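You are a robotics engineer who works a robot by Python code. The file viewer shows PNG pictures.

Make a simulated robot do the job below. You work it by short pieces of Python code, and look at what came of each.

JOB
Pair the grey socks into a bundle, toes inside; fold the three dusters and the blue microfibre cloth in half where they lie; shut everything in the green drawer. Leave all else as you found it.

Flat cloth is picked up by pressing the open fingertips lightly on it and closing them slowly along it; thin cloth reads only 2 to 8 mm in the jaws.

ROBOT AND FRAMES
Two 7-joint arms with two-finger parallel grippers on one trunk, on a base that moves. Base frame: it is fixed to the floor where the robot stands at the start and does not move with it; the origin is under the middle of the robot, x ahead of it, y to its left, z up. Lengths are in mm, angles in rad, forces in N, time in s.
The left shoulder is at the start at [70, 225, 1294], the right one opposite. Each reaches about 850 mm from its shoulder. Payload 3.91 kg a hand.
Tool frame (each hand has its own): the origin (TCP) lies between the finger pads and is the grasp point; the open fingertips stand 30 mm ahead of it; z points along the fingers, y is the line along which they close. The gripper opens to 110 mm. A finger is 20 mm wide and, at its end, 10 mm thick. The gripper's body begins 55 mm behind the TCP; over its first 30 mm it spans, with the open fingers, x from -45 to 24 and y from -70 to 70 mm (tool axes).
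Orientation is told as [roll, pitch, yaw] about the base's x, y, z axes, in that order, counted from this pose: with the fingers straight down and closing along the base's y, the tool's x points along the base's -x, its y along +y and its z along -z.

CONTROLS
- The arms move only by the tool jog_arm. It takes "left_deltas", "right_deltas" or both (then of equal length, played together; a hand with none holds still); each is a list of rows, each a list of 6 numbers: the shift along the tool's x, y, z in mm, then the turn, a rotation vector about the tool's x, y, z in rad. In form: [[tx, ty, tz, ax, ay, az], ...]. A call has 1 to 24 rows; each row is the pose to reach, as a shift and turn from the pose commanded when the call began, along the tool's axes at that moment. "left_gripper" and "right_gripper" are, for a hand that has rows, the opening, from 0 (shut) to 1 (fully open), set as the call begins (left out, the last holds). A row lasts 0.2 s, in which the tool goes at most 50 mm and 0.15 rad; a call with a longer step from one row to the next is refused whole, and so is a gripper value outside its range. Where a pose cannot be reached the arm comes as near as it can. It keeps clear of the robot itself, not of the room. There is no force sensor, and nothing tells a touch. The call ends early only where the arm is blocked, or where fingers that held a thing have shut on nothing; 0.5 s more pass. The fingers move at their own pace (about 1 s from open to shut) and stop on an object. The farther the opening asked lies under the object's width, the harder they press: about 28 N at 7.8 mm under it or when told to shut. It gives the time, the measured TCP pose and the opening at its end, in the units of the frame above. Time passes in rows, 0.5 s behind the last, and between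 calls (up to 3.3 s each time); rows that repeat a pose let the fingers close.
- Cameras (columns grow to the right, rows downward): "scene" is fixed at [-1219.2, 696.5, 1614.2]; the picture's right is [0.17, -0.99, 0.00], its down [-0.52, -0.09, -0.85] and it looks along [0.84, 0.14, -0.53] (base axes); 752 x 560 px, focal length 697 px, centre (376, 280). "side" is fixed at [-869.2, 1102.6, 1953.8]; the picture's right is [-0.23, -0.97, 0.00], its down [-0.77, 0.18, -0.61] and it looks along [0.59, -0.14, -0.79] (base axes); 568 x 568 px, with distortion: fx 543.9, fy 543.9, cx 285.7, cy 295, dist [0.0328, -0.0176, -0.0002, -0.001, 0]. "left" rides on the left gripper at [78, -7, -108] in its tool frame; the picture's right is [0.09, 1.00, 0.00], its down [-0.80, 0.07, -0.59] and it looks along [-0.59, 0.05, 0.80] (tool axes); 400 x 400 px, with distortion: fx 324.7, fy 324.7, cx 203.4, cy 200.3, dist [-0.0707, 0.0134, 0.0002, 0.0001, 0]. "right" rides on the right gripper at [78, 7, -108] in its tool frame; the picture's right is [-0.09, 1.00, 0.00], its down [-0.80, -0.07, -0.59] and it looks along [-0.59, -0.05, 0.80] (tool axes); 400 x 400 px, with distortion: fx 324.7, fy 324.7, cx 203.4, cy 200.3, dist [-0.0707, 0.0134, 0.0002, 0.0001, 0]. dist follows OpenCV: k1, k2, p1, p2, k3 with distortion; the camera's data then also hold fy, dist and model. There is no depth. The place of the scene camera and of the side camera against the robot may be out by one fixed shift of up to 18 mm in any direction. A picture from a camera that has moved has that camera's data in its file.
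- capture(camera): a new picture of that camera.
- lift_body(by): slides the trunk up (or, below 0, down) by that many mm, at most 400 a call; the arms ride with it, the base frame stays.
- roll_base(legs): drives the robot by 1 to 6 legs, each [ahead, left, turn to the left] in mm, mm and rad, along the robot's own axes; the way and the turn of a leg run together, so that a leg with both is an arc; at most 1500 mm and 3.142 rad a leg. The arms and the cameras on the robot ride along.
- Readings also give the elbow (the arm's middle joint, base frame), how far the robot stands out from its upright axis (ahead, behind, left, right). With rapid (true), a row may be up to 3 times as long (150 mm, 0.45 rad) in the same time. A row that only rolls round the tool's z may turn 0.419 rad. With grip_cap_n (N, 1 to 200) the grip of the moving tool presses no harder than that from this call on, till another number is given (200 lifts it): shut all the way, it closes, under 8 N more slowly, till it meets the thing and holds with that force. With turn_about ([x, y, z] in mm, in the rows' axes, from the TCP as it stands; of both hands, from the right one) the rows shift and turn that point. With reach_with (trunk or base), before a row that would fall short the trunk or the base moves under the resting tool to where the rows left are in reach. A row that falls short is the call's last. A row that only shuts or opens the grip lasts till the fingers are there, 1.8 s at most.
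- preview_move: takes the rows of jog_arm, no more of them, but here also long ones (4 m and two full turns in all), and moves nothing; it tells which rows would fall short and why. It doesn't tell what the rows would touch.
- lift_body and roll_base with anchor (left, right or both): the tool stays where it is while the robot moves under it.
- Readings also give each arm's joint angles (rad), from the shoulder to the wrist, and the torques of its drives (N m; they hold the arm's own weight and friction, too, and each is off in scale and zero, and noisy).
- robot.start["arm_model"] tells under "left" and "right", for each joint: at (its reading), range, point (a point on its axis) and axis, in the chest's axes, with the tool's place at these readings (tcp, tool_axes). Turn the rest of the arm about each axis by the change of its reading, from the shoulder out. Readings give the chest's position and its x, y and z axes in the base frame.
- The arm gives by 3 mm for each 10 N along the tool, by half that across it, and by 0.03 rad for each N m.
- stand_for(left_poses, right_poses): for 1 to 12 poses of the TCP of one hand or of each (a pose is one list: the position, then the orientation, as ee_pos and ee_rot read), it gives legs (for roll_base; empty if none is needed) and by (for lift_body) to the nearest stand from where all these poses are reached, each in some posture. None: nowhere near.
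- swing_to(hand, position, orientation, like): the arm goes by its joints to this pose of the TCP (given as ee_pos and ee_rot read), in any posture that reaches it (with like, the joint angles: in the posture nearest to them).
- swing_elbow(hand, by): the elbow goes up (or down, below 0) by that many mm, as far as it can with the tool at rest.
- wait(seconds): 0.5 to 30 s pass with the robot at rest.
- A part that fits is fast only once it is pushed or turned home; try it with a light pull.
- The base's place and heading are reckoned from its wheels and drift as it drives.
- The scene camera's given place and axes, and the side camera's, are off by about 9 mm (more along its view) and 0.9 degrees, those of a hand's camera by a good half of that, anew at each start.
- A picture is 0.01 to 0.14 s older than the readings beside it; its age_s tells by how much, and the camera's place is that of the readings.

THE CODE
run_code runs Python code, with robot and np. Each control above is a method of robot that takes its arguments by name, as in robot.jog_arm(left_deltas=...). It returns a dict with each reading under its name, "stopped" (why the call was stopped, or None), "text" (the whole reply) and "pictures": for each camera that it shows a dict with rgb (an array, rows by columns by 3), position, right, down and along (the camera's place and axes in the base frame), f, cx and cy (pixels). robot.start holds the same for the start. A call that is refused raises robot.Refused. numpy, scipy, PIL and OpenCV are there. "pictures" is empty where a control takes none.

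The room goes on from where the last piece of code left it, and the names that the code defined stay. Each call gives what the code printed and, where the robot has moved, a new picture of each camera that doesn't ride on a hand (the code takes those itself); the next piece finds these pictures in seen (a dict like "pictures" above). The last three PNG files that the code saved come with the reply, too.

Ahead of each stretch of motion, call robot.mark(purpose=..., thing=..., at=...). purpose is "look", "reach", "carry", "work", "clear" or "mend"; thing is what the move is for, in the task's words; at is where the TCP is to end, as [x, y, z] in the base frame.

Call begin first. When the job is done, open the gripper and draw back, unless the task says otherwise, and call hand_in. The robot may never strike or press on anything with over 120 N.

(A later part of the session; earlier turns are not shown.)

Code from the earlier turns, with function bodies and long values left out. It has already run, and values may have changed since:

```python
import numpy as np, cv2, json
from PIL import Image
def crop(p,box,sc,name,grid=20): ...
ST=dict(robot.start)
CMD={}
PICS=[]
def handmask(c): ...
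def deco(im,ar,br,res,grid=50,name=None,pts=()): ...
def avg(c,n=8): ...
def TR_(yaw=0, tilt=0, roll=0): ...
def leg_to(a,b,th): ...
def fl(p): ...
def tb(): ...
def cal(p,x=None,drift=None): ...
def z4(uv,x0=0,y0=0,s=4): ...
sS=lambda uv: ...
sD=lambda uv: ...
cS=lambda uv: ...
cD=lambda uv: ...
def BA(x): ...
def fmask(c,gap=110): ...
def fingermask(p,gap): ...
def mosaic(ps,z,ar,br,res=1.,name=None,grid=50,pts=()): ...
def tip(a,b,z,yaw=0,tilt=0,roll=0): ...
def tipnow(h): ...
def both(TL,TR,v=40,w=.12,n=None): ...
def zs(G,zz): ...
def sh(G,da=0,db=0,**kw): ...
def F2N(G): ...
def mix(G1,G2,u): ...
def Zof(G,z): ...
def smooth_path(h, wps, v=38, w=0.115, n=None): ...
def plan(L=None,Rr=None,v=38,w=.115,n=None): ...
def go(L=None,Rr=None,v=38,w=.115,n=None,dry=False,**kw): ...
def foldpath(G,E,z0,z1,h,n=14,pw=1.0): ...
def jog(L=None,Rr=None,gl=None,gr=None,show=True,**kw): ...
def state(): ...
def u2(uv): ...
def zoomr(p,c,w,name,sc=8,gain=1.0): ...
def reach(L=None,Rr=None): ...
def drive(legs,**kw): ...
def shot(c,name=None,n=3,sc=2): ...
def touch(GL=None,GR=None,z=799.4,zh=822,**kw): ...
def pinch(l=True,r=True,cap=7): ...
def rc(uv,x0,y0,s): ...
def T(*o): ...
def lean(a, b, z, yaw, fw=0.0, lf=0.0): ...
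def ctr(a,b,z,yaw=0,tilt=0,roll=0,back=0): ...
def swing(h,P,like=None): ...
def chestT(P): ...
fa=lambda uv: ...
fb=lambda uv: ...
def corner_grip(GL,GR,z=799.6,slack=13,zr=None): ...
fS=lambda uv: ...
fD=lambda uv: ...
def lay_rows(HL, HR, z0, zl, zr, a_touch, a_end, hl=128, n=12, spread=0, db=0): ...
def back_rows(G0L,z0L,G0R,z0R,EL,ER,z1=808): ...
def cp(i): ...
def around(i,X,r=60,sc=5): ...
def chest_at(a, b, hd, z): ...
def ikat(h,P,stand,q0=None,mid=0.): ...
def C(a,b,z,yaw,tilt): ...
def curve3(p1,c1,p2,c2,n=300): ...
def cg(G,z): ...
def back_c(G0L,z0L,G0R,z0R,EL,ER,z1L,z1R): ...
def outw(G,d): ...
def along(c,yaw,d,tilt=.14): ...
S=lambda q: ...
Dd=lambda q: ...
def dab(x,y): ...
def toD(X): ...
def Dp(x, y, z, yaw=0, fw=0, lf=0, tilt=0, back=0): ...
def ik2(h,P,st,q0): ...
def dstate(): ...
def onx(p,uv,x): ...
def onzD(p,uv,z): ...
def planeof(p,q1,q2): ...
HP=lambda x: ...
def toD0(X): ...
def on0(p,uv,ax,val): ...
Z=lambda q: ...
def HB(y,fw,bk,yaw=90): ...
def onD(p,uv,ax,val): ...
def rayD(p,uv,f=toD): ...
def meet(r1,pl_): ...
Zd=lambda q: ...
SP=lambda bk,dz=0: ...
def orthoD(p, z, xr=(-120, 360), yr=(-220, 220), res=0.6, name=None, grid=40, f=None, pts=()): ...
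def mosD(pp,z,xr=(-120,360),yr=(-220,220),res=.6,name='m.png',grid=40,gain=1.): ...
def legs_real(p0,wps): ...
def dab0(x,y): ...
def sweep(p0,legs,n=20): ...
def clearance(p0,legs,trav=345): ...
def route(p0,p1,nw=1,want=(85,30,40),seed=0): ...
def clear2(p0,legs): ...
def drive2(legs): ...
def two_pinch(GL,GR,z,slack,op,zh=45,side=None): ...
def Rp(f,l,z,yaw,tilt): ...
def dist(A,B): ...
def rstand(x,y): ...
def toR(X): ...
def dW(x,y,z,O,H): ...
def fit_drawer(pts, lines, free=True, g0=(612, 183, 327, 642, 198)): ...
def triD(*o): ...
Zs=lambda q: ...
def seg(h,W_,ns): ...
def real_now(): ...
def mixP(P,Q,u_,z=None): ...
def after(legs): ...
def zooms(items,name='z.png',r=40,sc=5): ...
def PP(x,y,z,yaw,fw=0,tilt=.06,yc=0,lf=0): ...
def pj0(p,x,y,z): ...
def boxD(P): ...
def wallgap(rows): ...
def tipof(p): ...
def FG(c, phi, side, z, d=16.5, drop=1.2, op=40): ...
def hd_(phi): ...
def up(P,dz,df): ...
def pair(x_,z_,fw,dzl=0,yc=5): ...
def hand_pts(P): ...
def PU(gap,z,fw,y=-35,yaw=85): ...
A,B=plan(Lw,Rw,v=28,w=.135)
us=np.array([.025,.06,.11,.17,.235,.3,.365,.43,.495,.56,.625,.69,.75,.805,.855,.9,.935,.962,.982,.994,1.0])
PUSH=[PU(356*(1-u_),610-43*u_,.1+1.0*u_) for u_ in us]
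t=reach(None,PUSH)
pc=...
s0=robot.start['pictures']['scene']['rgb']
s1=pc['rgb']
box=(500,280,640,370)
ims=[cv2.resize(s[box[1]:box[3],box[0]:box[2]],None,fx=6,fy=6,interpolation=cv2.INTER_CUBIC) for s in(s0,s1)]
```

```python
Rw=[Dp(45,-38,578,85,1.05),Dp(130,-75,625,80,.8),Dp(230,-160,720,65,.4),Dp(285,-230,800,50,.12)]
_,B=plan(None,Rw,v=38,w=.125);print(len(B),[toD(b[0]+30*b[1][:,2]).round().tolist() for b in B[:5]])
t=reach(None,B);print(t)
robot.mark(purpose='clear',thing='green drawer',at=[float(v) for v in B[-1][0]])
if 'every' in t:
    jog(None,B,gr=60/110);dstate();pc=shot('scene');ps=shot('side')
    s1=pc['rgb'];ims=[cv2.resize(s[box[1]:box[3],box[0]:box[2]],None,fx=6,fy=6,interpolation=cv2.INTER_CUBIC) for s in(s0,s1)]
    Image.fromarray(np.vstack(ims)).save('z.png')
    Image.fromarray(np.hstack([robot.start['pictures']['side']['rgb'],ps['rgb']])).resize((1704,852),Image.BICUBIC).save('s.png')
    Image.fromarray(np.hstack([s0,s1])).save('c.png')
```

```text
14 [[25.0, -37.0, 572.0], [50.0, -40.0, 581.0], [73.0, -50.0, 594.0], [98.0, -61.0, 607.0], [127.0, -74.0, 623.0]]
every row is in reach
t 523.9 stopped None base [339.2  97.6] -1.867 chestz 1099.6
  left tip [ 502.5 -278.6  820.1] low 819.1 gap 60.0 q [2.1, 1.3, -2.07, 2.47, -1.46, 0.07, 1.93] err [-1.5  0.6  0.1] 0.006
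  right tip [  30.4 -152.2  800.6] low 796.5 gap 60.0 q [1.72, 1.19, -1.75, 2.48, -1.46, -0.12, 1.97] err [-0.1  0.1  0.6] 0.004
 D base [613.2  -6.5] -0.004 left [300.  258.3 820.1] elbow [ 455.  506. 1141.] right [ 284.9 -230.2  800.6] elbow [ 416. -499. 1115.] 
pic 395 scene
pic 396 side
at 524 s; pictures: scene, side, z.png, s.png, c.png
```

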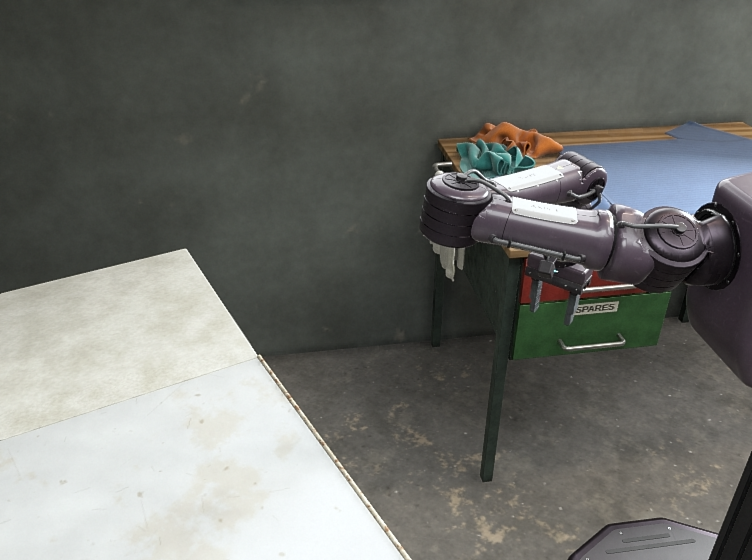

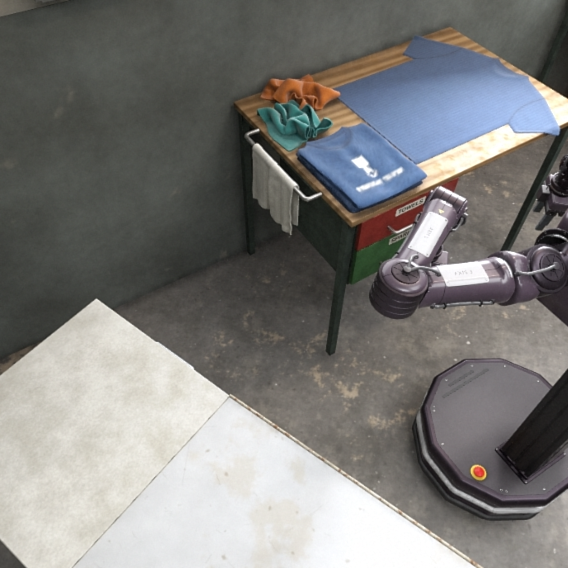

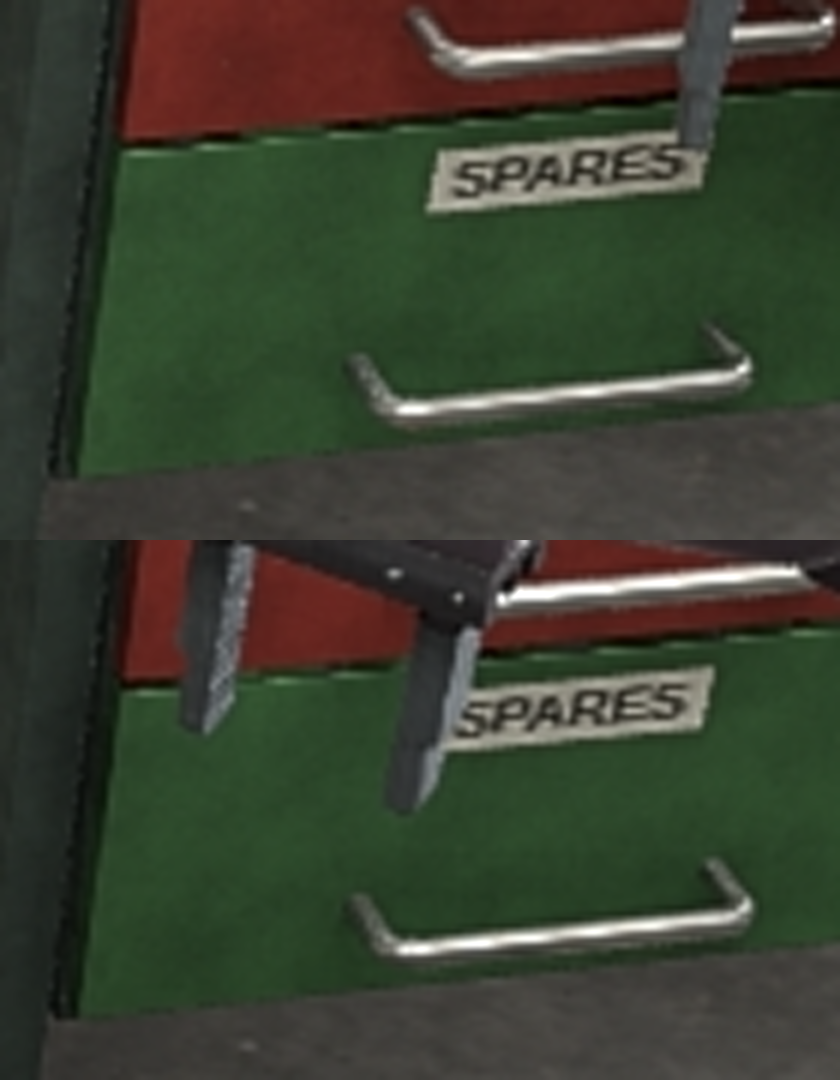

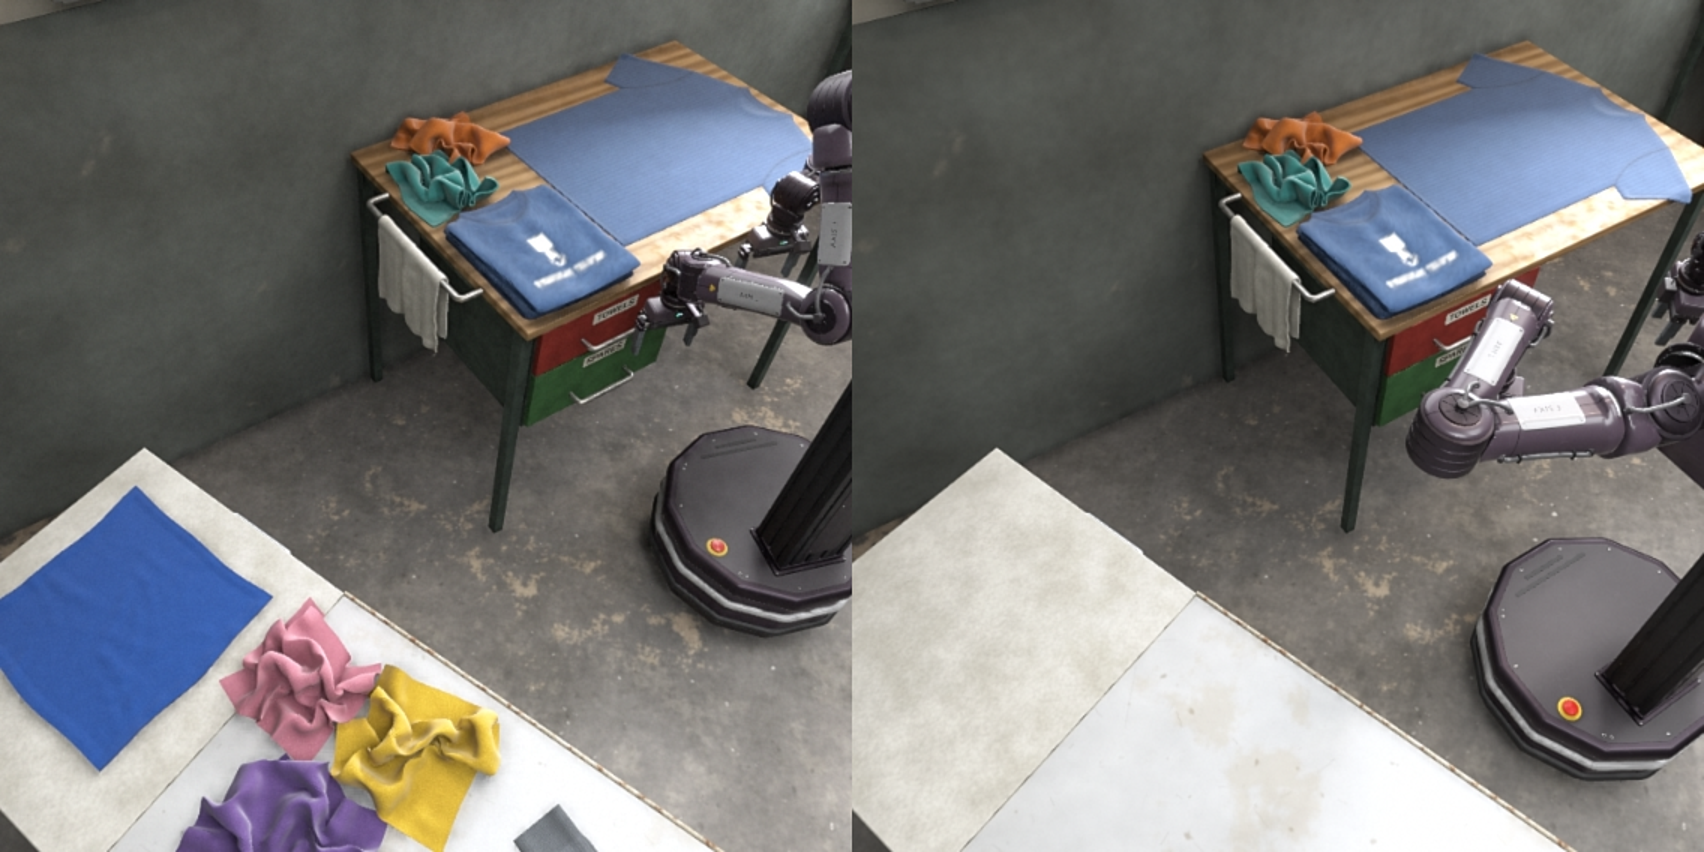

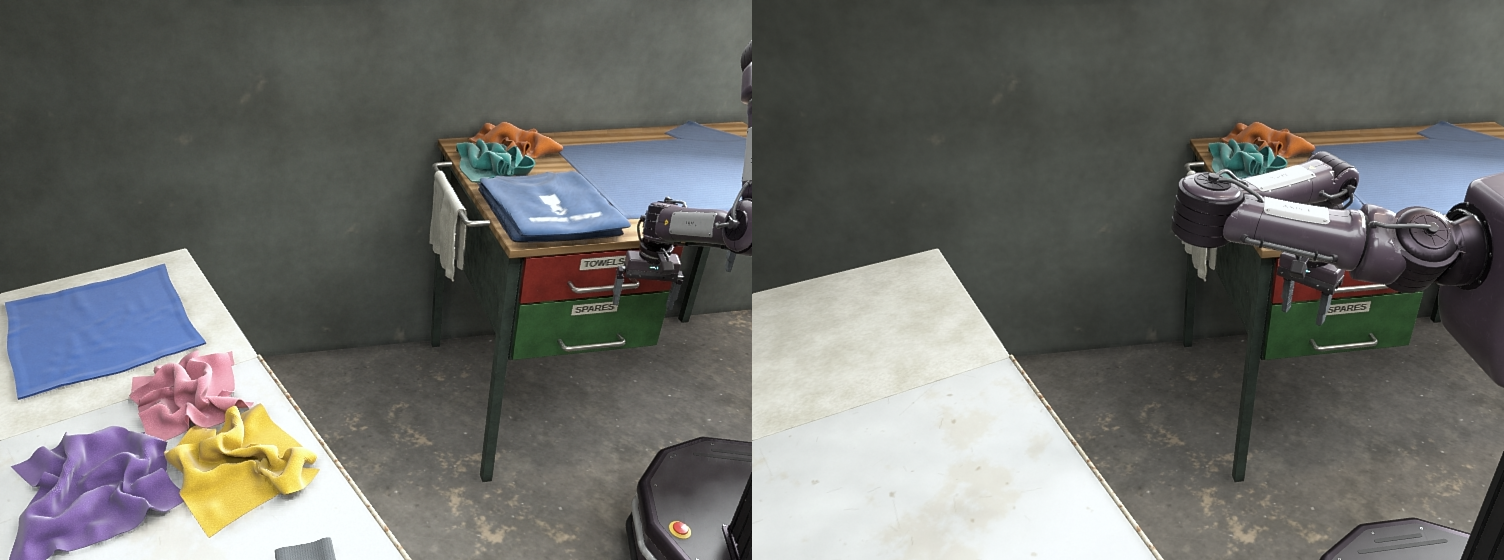

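Request:
hand_in()

```text
Handed in.
```

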